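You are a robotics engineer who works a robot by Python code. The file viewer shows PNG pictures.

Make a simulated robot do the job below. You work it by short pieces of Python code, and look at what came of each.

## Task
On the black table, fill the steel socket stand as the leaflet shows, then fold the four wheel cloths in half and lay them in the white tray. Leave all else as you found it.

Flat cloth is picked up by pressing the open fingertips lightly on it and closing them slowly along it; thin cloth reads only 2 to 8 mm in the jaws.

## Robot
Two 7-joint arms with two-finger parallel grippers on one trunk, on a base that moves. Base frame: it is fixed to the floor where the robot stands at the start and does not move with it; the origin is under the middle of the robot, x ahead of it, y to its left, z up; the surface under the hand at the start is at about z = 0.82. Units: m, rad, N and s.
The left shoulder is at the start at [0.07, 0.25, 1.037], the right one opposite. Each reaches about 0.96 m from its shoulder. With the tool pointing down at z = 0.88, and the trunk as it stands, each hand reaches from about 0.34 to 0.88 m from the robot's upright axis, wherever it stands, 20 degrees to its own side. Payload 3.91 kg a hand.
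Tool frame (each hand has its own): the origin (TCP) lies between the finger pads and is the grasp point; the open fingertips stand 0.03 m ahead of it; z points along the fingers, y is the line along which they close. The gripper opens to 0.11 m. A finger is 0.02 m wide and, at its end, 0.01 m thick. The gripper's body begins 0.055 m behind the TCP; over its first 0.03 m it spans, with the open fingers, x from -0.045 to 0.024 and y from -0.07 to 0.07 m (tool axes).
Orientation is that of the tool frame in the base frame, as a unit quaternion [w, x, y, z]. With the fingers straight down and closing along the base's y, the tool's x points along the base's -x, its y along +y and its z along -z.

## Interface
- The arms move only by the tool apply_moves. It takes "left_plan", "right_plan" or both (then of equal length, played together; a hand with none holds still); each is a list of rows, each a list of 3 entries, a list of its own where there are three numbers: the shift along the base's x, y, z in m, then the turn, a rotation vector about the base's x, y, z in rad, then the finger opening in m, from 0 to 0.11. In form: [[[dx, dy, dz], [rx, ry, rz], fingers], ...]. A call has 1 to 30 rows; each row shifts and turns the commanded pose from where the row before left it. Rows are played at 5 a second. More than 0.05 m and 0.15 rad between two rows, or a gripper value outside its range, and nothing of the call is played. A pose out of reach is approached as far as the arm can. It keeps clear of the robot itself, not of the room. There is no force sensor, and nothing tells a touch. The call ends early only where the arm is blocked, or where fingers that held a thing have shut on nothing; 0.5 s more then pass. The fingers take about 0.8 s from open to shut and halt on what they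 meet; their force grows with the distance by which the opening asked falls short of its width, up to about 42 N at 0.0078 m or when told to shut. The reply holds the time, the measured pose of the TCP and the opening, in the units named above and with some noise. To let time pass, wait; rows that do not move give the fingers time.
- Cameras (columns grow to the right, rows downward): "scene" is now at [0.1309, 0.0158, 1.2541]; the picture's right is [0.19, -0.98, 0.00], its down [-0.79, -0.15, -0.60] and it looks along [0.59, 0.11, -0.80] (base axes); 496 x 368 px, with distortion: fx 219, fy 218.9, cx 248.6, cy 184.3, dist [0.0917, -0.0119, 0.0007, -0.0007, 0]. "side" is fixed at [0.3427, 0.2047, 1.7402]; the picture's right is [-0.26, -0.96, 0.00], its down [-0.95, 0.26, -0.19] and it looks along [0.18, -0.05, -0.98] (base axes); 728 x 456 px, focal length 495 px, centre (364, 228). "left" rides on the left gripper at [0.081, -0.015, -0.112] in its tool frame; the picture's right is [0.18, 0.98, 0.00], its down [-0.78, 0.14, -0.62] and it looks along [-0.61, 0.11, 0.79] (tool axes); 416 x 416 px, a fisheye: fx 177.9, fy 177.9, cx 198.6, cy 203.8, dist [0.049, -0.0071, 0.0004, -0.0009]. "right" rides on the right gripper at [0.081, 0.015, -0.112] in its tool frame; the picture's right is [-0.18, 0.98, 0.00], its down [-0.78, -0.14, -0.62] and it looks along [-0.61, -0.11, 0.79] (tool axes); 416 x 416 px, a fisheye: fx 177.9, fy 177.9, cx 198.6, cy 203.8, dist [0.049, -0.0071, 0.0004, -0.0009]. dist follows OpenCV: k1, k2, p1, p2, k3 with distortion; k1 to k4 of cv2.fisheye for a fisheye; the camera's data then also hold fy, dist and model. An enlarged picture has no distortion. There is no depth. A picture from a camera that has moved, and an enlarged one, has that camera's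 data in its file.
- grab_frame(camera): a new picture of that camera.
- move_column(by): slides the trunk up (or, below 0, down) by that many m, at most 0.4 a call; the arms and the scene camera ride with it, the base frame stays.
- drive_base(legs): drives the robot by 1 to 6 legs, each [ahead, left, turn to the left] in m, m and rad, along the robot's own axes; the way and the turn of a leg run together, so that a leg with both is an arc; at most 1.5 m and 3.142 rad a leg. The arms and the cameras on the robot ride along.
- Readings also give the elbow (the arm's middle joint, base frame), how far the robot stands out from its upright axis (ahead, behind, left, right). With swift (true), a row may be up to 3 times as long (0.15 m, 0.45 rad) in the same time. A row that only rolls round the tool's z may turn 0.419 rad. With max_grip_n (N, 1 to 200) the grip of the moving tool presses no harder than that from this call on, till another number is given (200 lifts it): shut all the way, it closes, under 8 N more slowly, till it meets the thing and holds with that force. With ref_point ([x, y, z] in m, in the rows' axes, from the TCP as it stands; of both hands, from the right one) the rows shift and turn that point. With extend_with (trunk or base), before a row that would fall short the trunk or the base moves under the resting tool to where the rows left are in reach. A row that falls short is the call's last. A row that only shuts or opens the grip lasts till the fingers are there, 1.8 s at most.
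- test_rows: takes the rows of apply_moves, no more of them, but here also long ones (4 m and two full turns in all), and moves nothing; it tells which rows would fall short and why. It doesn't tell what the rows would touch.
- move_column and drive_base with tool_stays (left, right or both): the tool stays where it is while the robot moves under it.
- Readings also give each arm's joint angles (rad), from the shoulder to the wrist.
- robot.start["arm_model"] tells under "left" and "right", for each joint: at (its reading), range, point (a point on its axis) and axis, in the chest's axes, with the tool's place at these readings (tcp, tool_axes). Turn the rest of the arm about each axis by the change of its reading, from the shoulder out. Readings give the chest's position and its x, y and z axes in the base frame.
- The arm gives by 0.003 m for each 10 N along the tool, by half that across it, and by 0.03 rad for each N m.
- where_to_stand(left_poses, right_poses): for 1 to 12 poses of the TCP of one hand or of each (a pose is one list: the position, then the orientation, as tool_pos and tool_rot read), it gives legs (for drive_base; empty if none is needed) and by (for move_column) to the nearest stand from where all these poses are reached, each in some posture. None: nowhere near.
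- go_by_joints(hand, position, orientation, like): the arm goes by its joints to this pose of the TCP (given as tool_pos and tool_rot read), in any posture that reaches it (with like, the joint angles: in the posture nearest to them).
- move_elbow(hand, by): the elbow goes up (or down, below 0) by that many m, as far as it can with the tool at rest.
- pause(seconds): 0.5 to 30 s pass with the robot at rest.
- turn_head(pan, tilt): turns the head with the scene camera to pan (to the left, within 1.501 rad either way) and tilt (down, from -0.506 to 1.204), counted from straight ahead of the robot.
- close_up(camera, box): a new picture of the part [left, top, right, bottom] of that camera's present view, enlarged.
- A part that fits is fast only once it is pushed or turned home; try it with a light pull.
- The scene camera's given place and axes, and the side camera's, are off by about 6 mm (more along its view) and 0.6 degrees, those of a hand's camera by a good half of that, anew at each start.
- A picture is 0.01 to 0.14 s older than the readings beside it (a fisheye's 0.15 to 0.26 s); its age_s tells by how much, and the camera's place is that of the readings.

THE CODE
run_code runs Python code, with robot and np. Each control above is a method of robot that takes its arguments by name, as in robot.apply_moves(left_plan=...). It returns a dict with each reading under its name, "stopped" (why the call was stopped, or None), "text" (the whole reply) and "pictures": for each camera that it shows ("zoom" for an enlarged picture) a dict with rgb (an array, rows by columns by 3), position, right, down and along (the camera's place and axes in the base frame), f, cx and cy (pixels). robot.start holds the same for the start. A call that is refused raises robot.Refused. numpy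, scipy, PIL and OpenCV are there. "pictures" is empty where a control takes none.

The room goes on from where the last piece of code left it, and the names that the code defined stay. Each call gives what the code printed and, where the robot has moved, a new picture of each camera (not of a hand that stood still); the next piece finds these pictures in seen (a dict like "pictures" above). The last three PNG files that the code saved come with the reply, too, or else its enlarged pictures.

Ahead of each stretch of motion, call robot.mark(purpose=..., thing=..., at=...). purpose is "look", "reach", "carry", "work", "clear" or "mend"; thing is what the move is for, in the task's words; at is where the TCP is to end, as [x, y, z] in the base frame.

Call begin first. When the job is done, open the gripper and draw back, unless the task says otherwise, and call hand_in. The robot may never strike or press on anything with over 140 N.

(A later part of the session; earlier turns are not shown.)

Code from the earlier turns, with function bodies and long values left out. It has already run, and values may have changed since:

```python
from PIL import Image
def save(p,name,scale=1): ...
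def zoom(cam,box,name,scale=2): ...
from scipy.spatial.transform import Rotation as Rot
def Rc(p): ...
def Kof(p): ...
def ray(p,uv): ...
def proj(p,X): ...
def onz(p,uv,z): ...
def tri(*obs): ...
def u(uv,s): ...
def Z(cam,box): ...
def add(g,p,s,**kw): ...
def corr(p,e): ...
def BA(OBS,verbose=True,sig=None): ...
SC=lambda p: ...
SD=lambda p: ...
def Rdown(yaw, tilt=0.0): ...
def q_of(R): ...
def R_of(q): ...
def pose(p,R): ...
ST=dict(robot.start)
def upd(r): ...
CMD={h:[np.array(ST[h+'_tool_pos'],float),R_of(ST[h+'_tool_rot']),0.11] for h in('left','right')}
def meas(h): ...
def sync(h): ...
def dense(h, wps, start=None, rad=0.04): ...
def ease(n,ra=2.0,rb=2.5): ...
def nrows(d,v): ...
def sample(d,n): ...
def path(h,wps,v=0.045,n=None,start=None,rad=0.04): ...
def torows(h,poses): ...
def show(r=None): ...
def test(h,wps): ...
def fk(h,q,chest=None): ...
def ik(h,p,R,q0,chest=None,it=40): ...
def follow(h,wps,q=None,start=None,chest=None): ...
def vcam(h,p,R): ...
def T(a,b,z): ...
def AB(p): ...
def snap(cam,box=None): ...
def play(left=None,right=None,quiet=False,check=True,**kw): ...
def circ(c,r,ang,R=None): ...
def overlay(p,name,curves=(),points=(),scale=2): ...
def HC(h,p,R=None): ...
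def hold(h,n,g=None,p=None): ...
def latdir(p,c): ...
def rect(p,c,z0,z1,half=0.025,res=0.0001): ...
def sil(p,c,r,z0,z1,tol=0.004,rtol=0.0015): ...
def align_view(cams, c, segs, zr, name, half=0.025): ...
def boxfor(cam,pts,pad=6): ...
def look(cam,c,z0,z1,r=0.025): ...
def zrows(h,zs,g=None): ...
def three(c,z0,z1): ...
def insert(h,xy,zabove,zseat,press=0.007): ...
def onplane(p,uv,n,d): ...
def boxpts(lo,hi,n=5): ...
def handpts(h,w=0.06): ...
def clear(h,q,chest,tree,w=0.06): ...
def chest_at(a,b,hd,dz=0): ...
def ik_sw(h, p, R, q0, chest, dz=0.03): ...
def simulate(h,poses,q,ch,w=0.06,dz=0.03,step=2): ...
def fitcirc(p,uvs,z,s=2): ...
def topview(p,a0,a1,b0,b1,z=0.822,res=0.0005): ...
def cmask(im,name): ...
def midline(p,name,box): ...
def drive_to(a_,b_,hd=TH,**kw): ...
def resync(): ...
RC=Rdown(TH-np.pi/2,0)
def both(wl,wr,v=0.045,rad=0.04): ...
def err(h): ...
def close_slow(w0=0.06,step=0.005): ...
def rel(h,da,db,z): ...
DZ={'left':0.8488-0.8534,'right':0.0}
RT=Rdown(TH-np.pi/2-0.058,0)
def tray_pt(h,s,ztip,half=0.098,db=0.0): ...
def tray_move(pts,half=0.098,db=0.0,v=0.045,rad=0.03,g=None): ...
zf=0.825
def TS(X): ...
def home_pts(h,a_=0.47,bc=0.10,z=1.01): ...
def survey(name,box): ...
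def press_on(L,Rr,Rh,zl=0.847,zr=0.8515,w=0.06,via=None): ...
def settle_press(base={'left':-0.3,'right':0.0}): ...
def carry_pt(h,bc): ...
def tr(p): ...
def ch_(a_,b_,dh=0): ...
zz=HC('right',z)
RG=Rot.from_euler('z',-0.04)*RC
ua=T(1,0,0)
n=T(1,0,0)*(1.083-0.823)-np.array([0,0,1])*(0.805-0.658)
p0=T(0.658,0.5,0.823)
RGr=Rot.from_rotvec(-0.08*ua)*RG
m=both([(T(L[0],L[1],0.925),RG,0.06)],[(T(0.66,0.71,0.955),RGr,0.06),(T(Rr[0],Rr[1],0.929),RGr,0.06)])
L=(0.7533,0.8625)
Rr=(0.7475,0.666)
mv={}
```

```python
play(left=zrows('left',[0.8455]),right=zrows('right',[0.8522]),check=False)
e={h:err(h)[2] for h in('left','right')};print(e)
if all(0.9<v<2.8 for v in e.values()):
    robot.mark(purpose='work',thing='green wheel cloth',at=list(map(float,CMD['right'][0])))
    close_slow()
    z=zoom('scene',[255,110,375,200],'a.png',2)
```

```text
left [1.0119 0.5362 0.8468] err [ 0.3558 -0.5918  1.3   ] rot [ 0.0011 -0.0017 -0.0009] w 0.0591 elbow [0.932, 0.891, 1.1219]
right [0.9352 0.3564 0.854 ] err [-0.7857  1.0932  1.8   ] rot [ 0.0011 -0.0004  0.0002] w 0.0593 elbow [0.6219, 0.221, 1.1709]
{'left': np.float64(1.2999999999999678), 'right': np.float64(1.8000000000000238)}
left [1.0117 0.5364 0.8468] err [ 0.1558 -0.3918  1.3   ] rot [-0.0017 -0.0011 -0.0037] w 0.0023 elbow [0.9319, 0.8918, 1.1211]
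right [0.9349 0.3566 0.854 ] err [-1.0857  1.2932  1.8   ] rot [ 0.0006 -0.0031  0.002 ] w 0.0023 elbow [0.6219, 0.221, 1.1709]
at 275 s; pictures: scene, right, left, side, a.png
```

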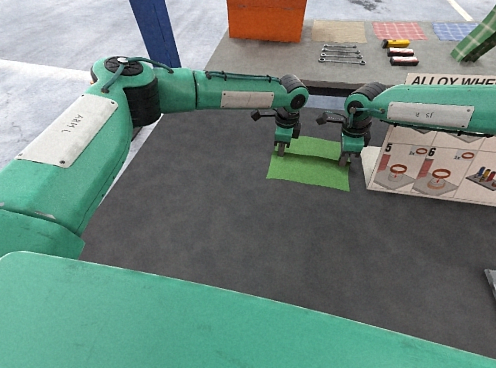

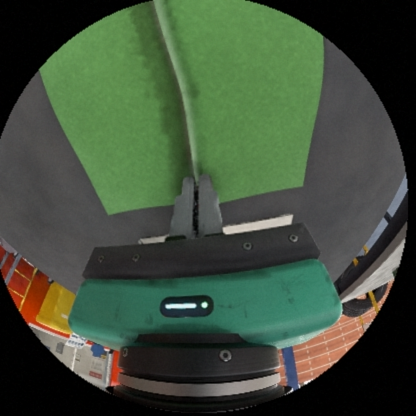

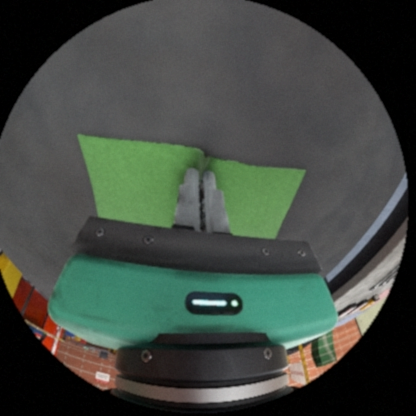

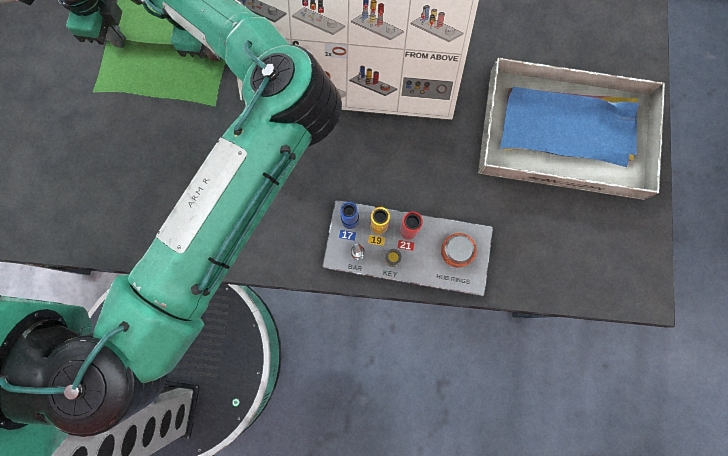

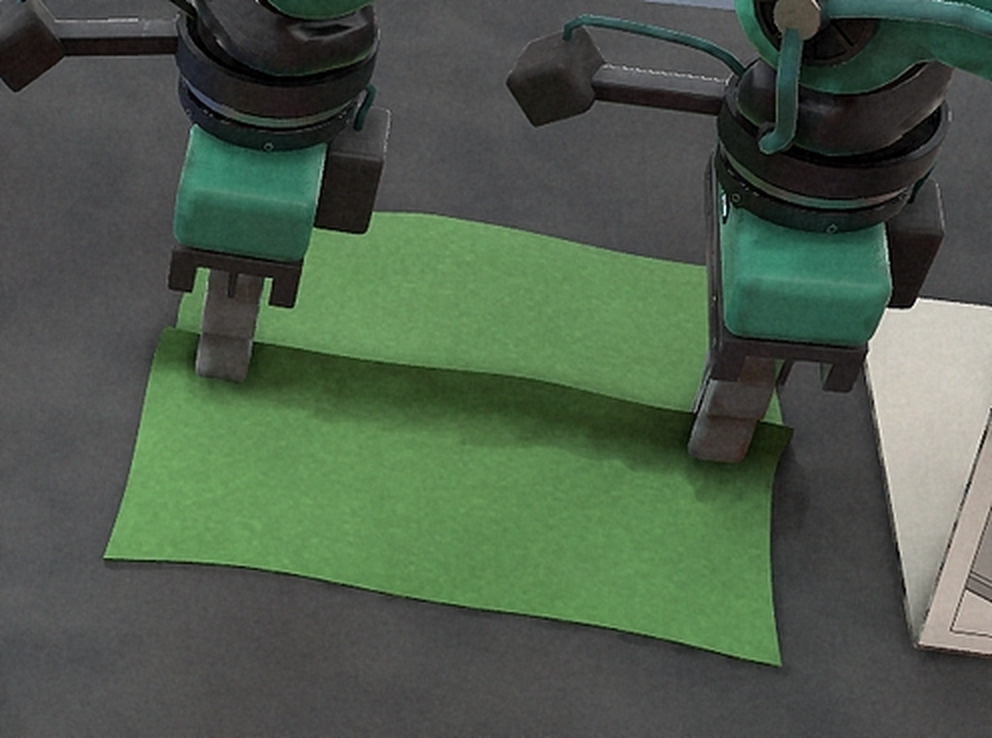

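```python
DZ['left']=-0.006
hf=np.linalg.norm((CMD['left'][0]-CMD['right'][0])[:2])/2;print(hf)
tilt=RG.inv()*RGr
RH={'left':RC,'right':RC*tilt}
robot.mark(purpose='work',thing='green wheel cloth',at=list(map(float,carry_pt('right',0.86))))
m=both(*[[(rel(h,0,0.002,0.995+DZ[h]),),(carry_pt(h,0.86),RH[h])] for h in('left','right')],v=0.03)
simulate('right',m['right'],np.array(ST['right_joint angles']),None,dz=0.07,step=2)
play(**m)
z=zoom('scene',[205,115,365,215],'a.png',2)
```

```text
0.09829278966434932
[0.748 0.666 0.859] 0.0 [ 1.67  0.5  -1.95  1.42 -1.48  1.31 -0.65] wrist 0.02 other 0.361
[0.748 0.667 0.91 ] 0.0 [ 1.74  0.51 -1.93  1.44 -1.44  1.38 -0.66] hand 0.027 other 0.376
[0.747 0.668 0.967] 0.0 [ 1.82  0.52 -1.9   1.45 -1.38  1.46 -0.67] hand 0.026 other 0.397
[0.721 0.679 1.006] 0.0 [ 1.88  0.54 -1.87  1.53 -1.35  1.51 -0.61] hand 0.039 other 0.409
[0.673 0.7   1.028] 0.0 [ 1.91  0.57 -1.82  1.69 -1.33  1.55 -0.49] hand 0.088 other 0.413
[0.623 0.721 1.049] 0.0 [ 1.94  0.58 -1.77  1.82 -1.3   1.58 -0.36] hand 0.139 other 0.421
[0.574 0.743 1.071] 0.0 [ 1.97  0.57 -1.7   1.94 -1.25  1.61 -0.24] hand 0.191 other 0.431
[0.535 0.76  1.088] 0.0 [ 1.99  0.55 -1.64  2.02 -1.2   1.63 -0.14] hand 0.234 other 0.442
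[0.53  0.762 1.09 ] 0.0 [ 1.99  0.55 -1.63  2.03 -1.19  1.64 -0.12] hand 0.24 other 0.444
left [0.8355 0.7067 1.0827] err [ 1.1548 -0.3518 -1.3   ] rot [ 0.0044  0.0006 -0.0004] w 0.0023 elbow [0.9119, 1.069, 1.2589]
right [0.7668 0.5239 1.0888] err [-0.1764  1.5543 -1.2   ] rot [ 0.0032  0.0022 -0.001 ] w 0.0023 elbow [0.5659, 0.2309, 1.3191]
at 279 s; pictures: scene, right, left, side, a.png
```

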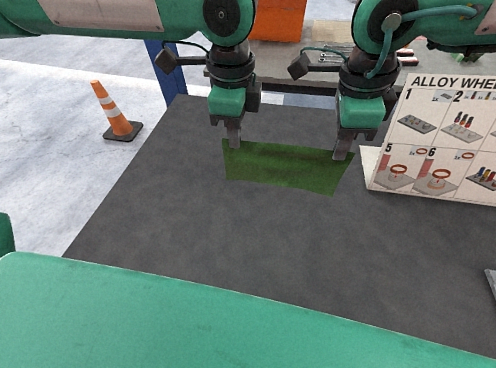

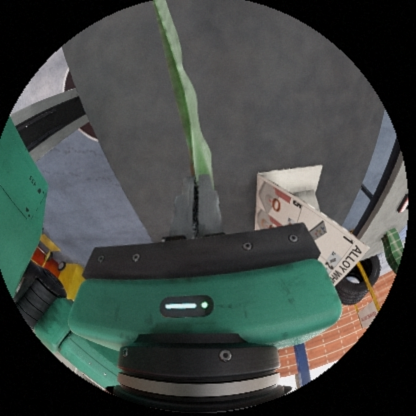

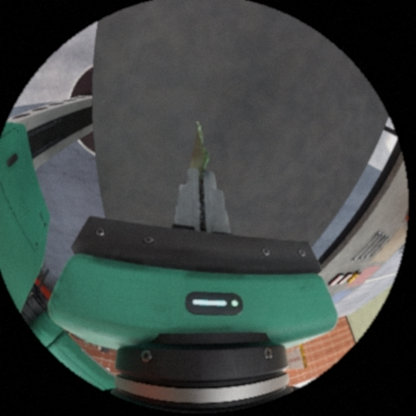

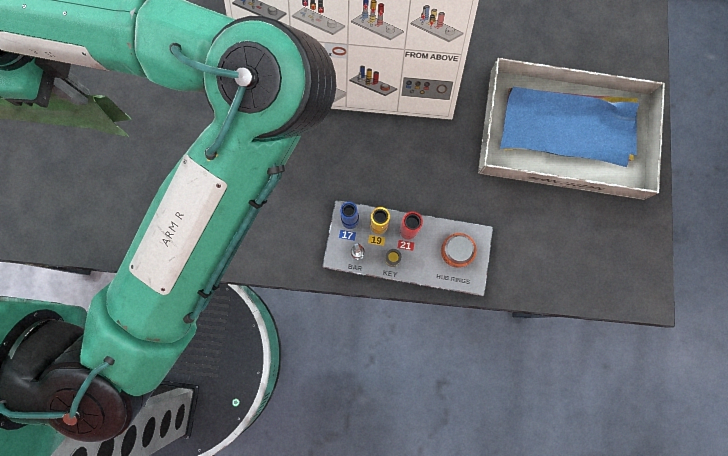

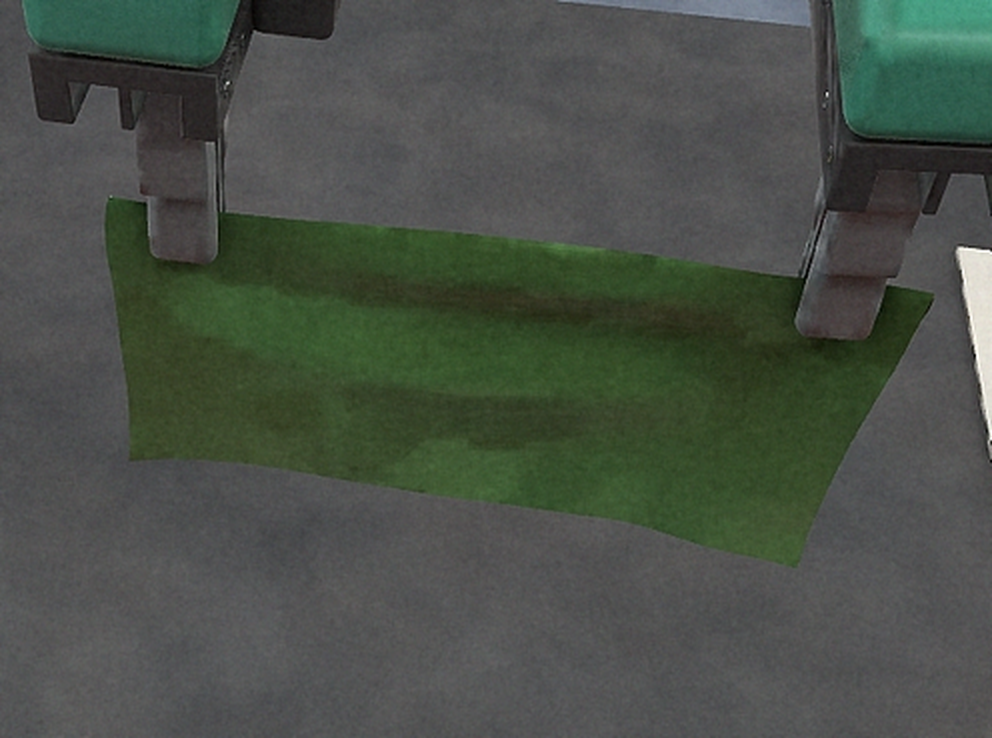

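```python
robot.mark(purpose='carry',thing='green wheel cloth',at=list(map(float,tray_pt('right',0.05,zf+0.017))))
drive_to(0.07,0.075);resync()
for h in('left','right'): print(h,AB(CMD[h][0]),(CMD[h][1]*RT.inv()).as_rotvec(),CMD[h][2])
RTH={'left':RT,'right':RT*tilt}
def tray_move2(pts,half=hf,db=-0.002,v=0.045,rad=0.03,g=None):
    return both(*[[(tray_pt(h,p[0],p[1],half,db),RTH[h],p[2] if len(p)>2 else g) for p in pts] for h in('left','right')],v=v,rad=rad)
m=tray_move2([(-0.145,zf+0.175),(-0.145,zf+0.115),(-0.09,zf+0.10),(-0.012,zf+0.074)],v=0.028,rad=0.025)
play(**m)
z=zoom('side',[480,75,670,205],'a.png',2)
```

```text
stopped None base [0.0656 0.0396] -0.015000000000000013 clock 283.4
left [0.5111 0.1436 1.0835] [0.0026 0.0006 0.0644] 0.0
right [ 0.5149 -0.0528  1.0895] [-0.0737  0.0294  0.0629] 0.0
left [ 0.62   -0.1804  0.9243] err [ 0.6996 -0.8064  0.1   ] rot [ 0.0033 -0.005  -0.0001] w 0.0023 elbow [0.631, 0.187, 1.175]
right [ 0.5404 -0.3591  0.93  ] err [-1.0211  0.7625 -0.2   ] rot [0.0025 0.     0.001 ] w 0.0023 elbow [0.265, -0.569, 1.221]
at 287 s; pictures: scene, right, left, side, a.png
```

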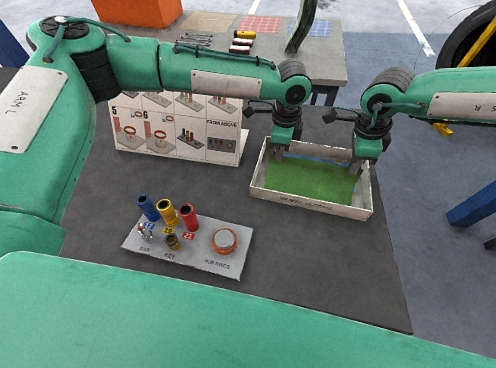

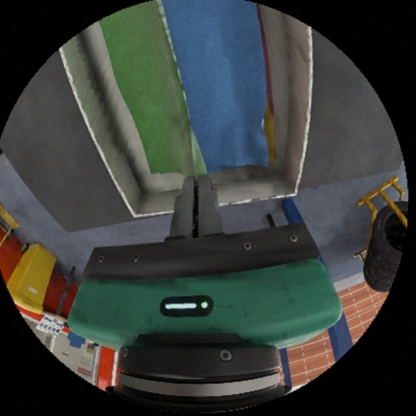

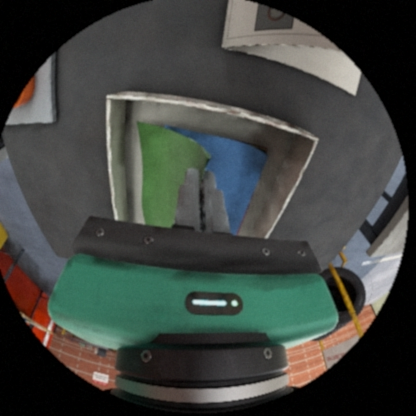

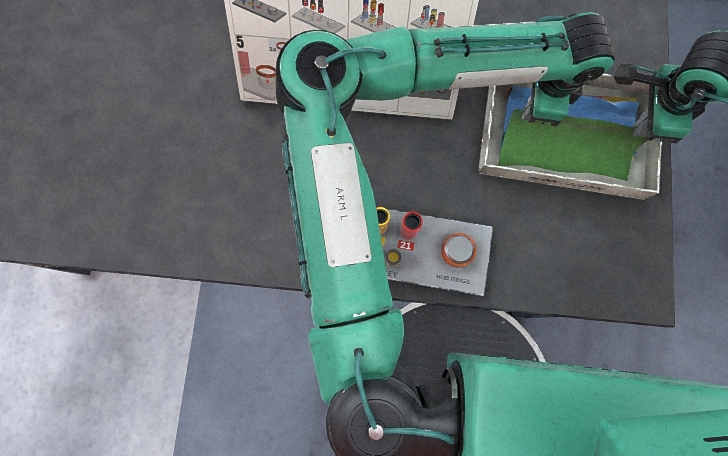

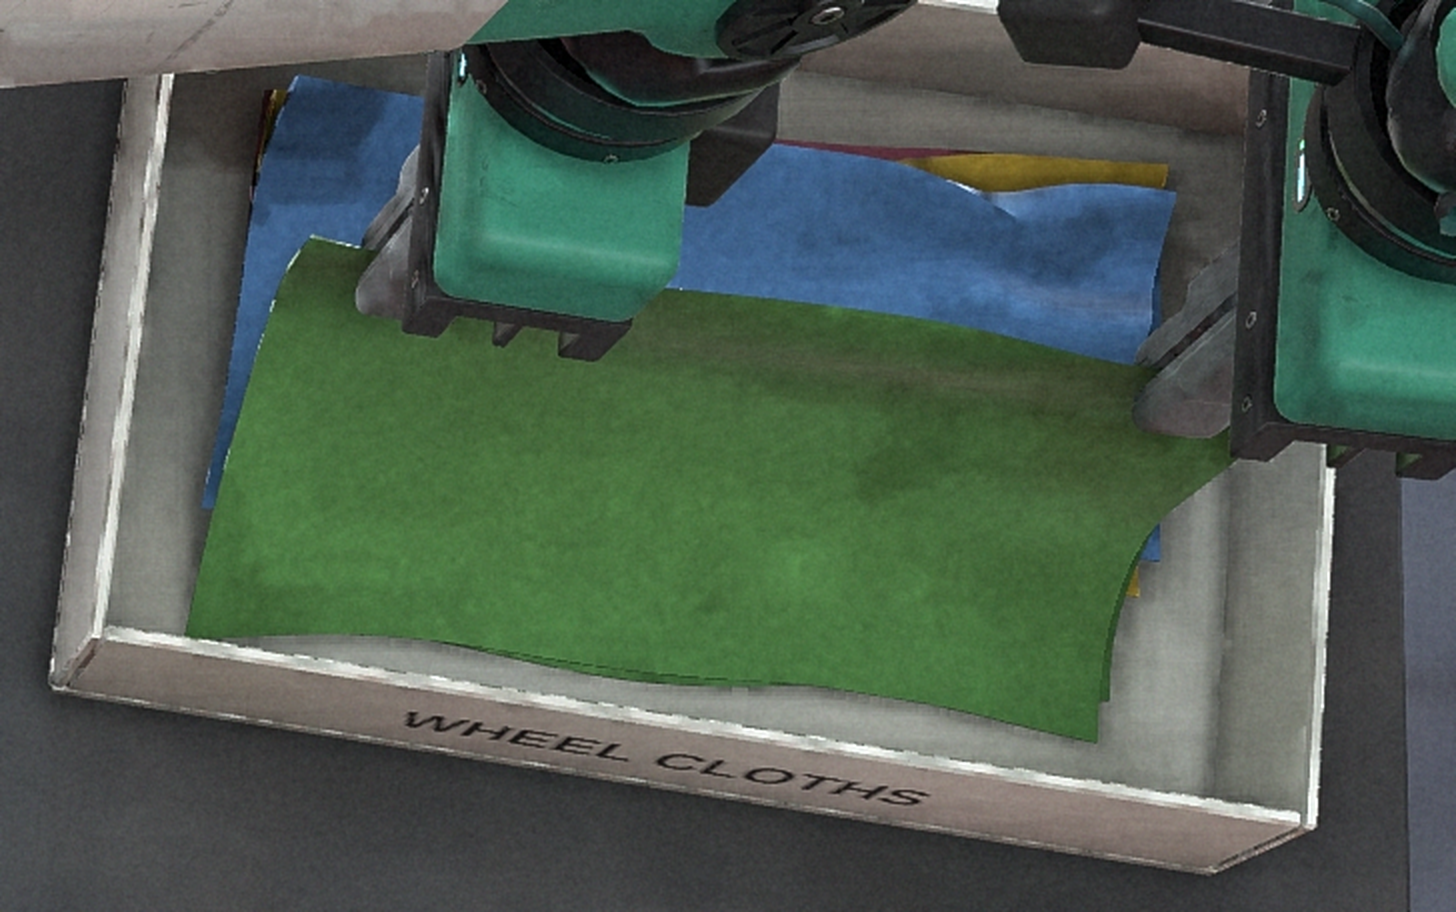

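```python
play(**tray_move2([(0.016,zf+0.063),(0.036,zf+0.038),(0.05,zf+0.018)],v=0.018,rad=0.015))
endp={'left':T(0.47,0.27,1.04),'right':T(0.46,-0.13,1.04)}
robot.mark(purpose='clear',thing='green wheel cloth',at=list(map(float,endp['right'])))
play(left=hold('left',2,0.026),right=hold('right',2,0.026),check=False)
play(**both(*[[(tray_pt(h,0.064,zf+0.042,hf,-0.002),RTH[h],0.028),(tray_pt(h,0.052,zf+0.12,hf,-0.002),RTH[h],0.04),(T(0.56,0.10,1.01) if h=='left' else T(0.56,-0.135,1.01),RC,0.06),(endp[h],RC,0.08)] for h in('left','right')],v=0.04,rad=0.02))
z=zoom('side',[470,45,680,205],'a.png',2)
z=zoom('scene',[230,115,390,235],'b.png',2)
z=zoom('scene',[110,175,270,295],'c.png',2)
```

```text
left [ 0.6765 -0.2052  0.8677] err [ 0.6834 -0.1607 -0.5   ] rot [ 0.0033 -0.005  -0.0001] w 0.0023 elbow [0.6291, 0.156, 1.1391]
right [ 0.5975 -0.3844  0.8756] err [-0.4374  0.9082  1.4   ] rot [-0.0003  0.0005 -0.0007] w 0.0023 elbow [0.2999, -0.5522, 1.1862]
left [ 0.6766 -0.205   0.8678] err [ 0.7834  0.0393 -0.4   ] rot [ 0.0043 -0.0067 -0.0028] w 0.0262 elbow [0.6291, 0.156, 1.1391]
right [ 0.5976 -0.3843  0.8738] err [-0.3374  1.0082 -0.4   ] rot [0.0031 0.0028 0.0009] w 0.0262 elbow [0.3008, -0.55, 1.1899]
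left [0.5368 0.0846 1.0396] err [ 1.3855  0.1528 -0.4   ] rot [0.     0.     0.0052] w 0.0803 elbow [0.55, 0.4548, 1.2129]
right [ 0.3827 -0.2847  1.0397] err [-0.5935  0.9328 -0.3   ] rot [ 0.0005  0.0028 -0.0032] w 0.0784 elbow [0.1811, -0.5932, 1.277]
at 293 s; pictures: scene, right, left, side, a.png, b.png, c.png
```

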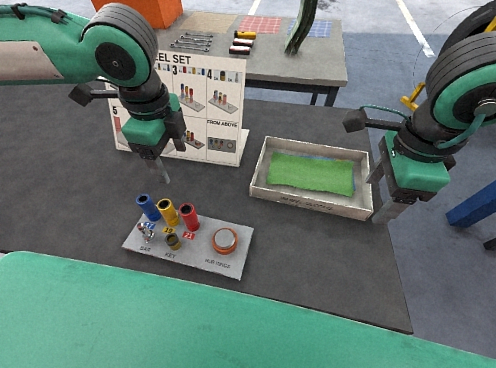

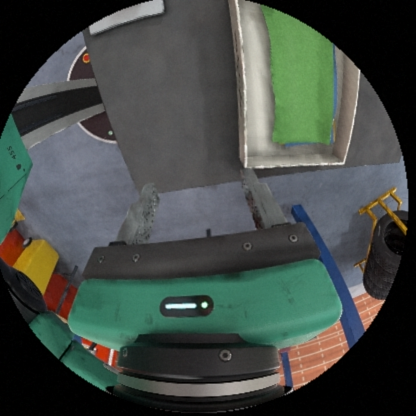

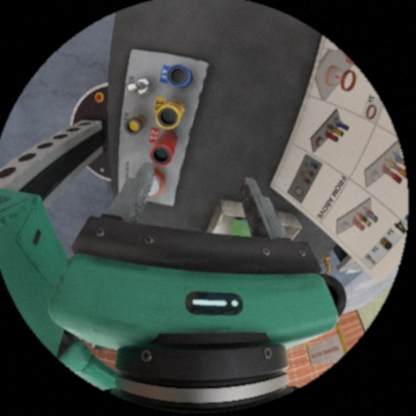

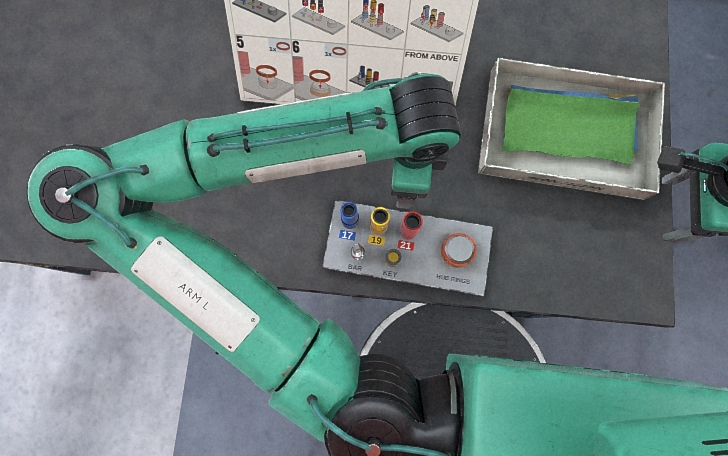

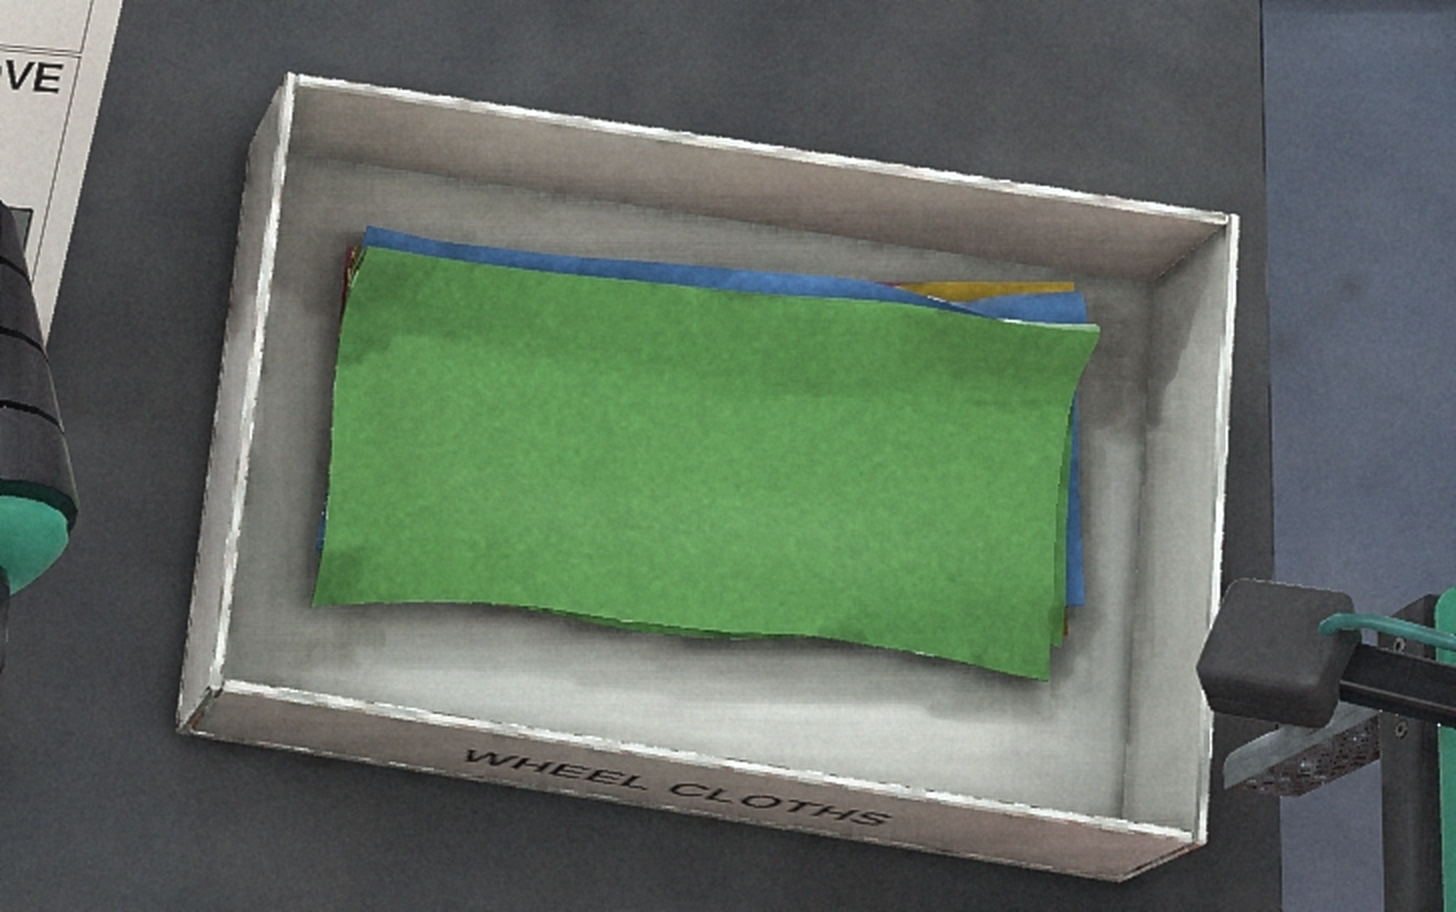

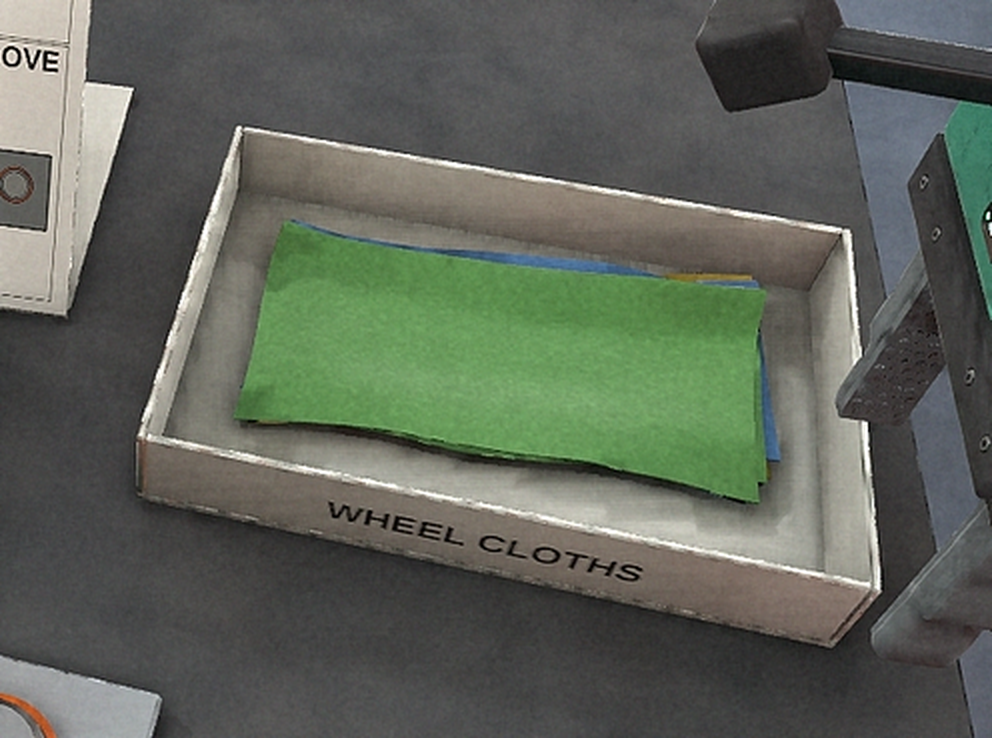

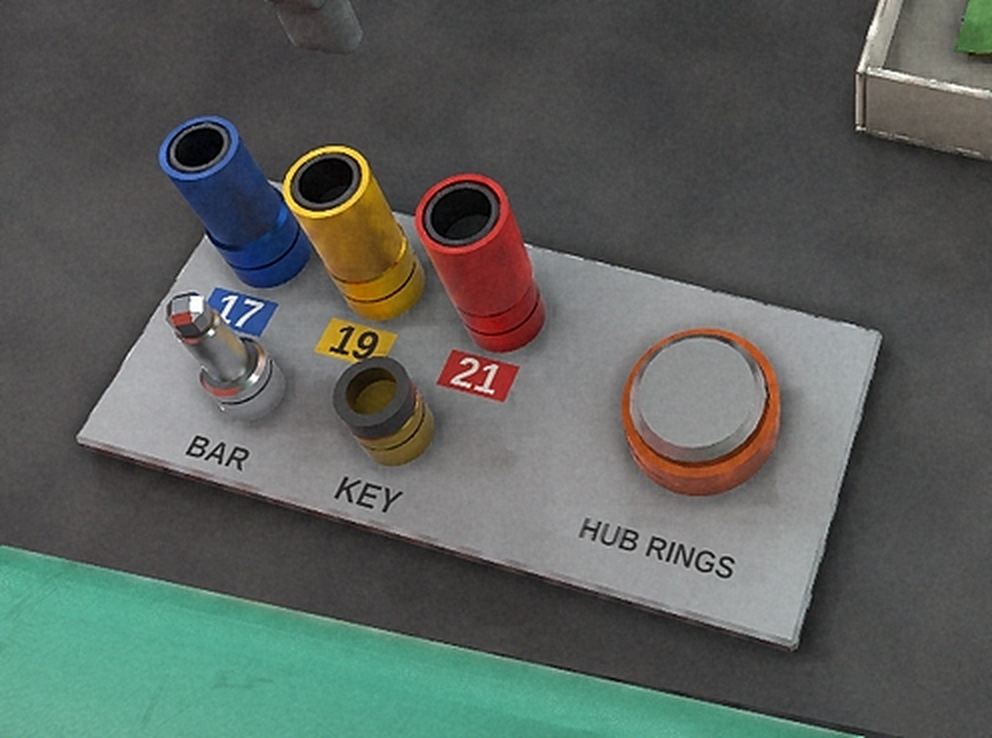

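```python
s0=robot.start['pictures']['side']['rgb'];s1=robot.grab_frame(camera='side')['pictures']['side']['rgb']
Image.fromarray(np.vstack([s0,s1]).astype(np.uint8)).save('a.png')
z=zoom('left',[270,30,416,280],'b.png',2)
z=zoom('side',[310,180,510,305],'c.png',2)
print(ST['left_gripper_width'],ST['right_gripper_width'])
```

```text
0.0803 0.0784
at 293 s; pictures: a.png, b.png, c.png
```

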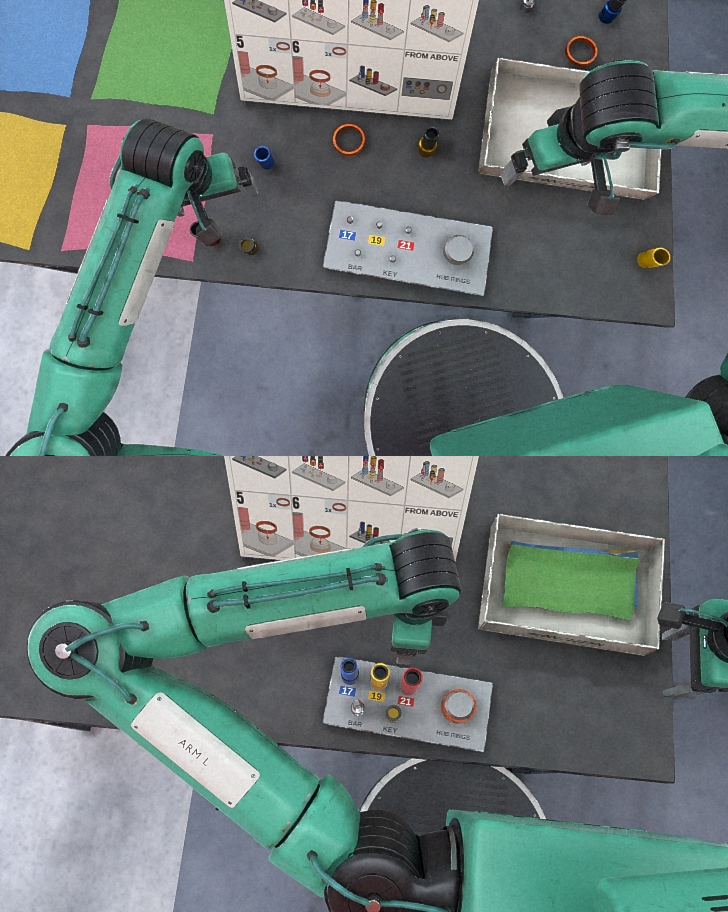

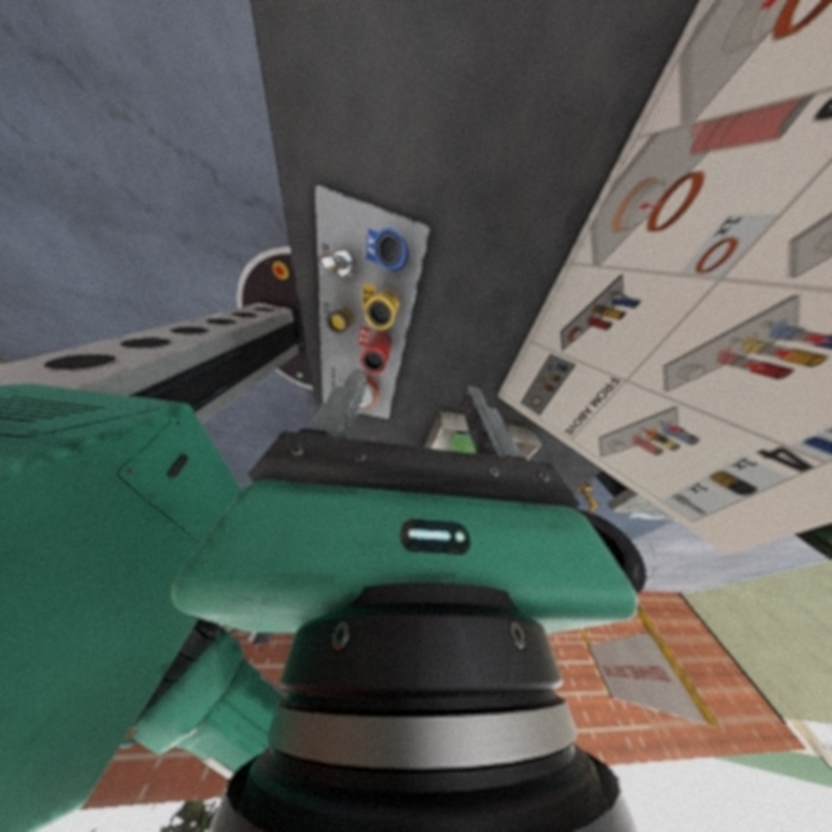

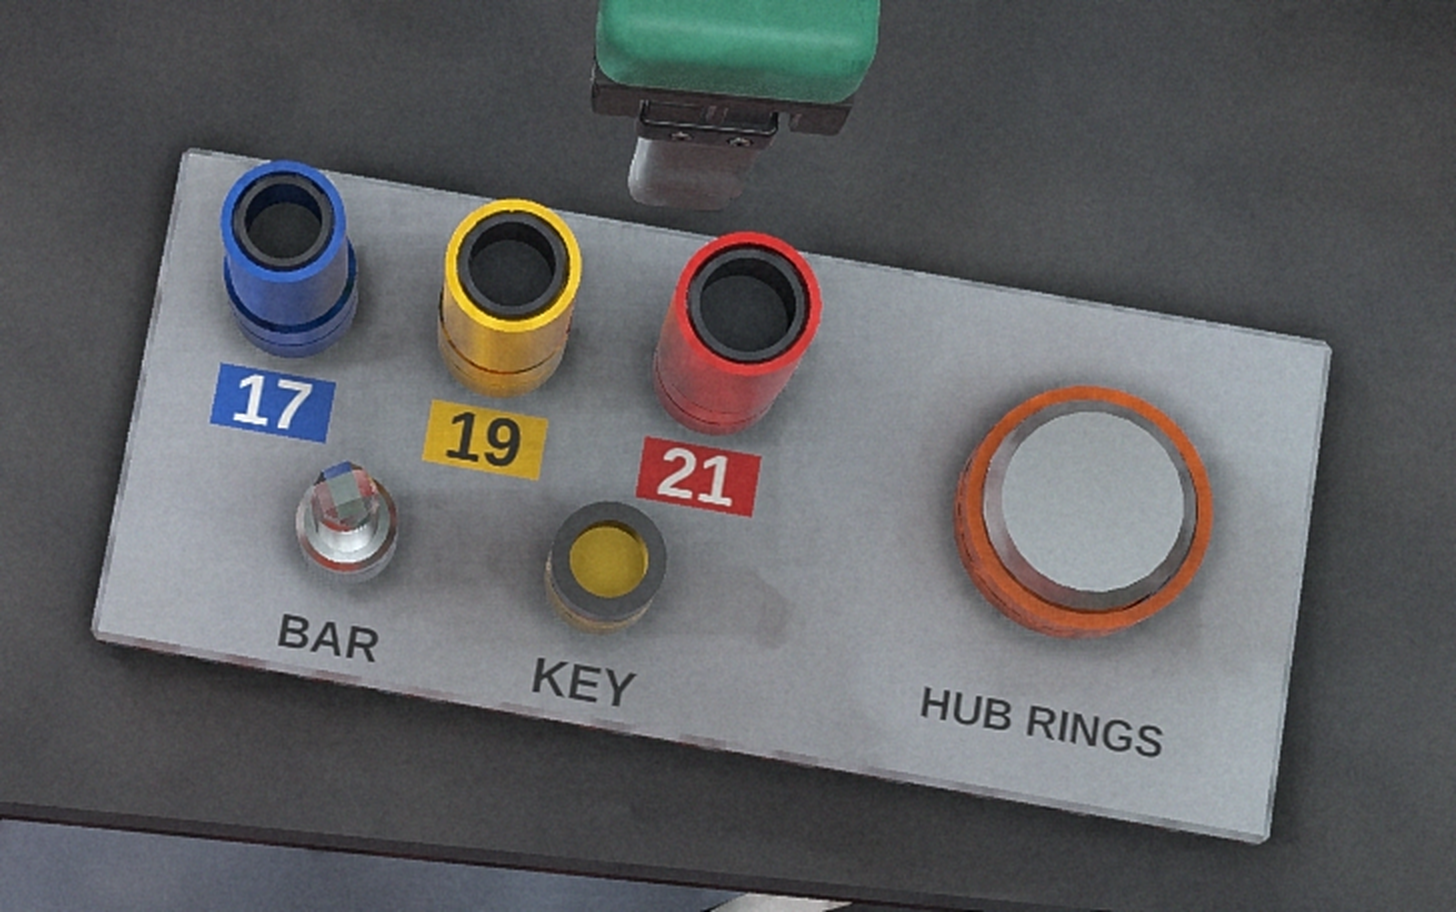

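Request:
hand_in()

```text
Handed in.
```

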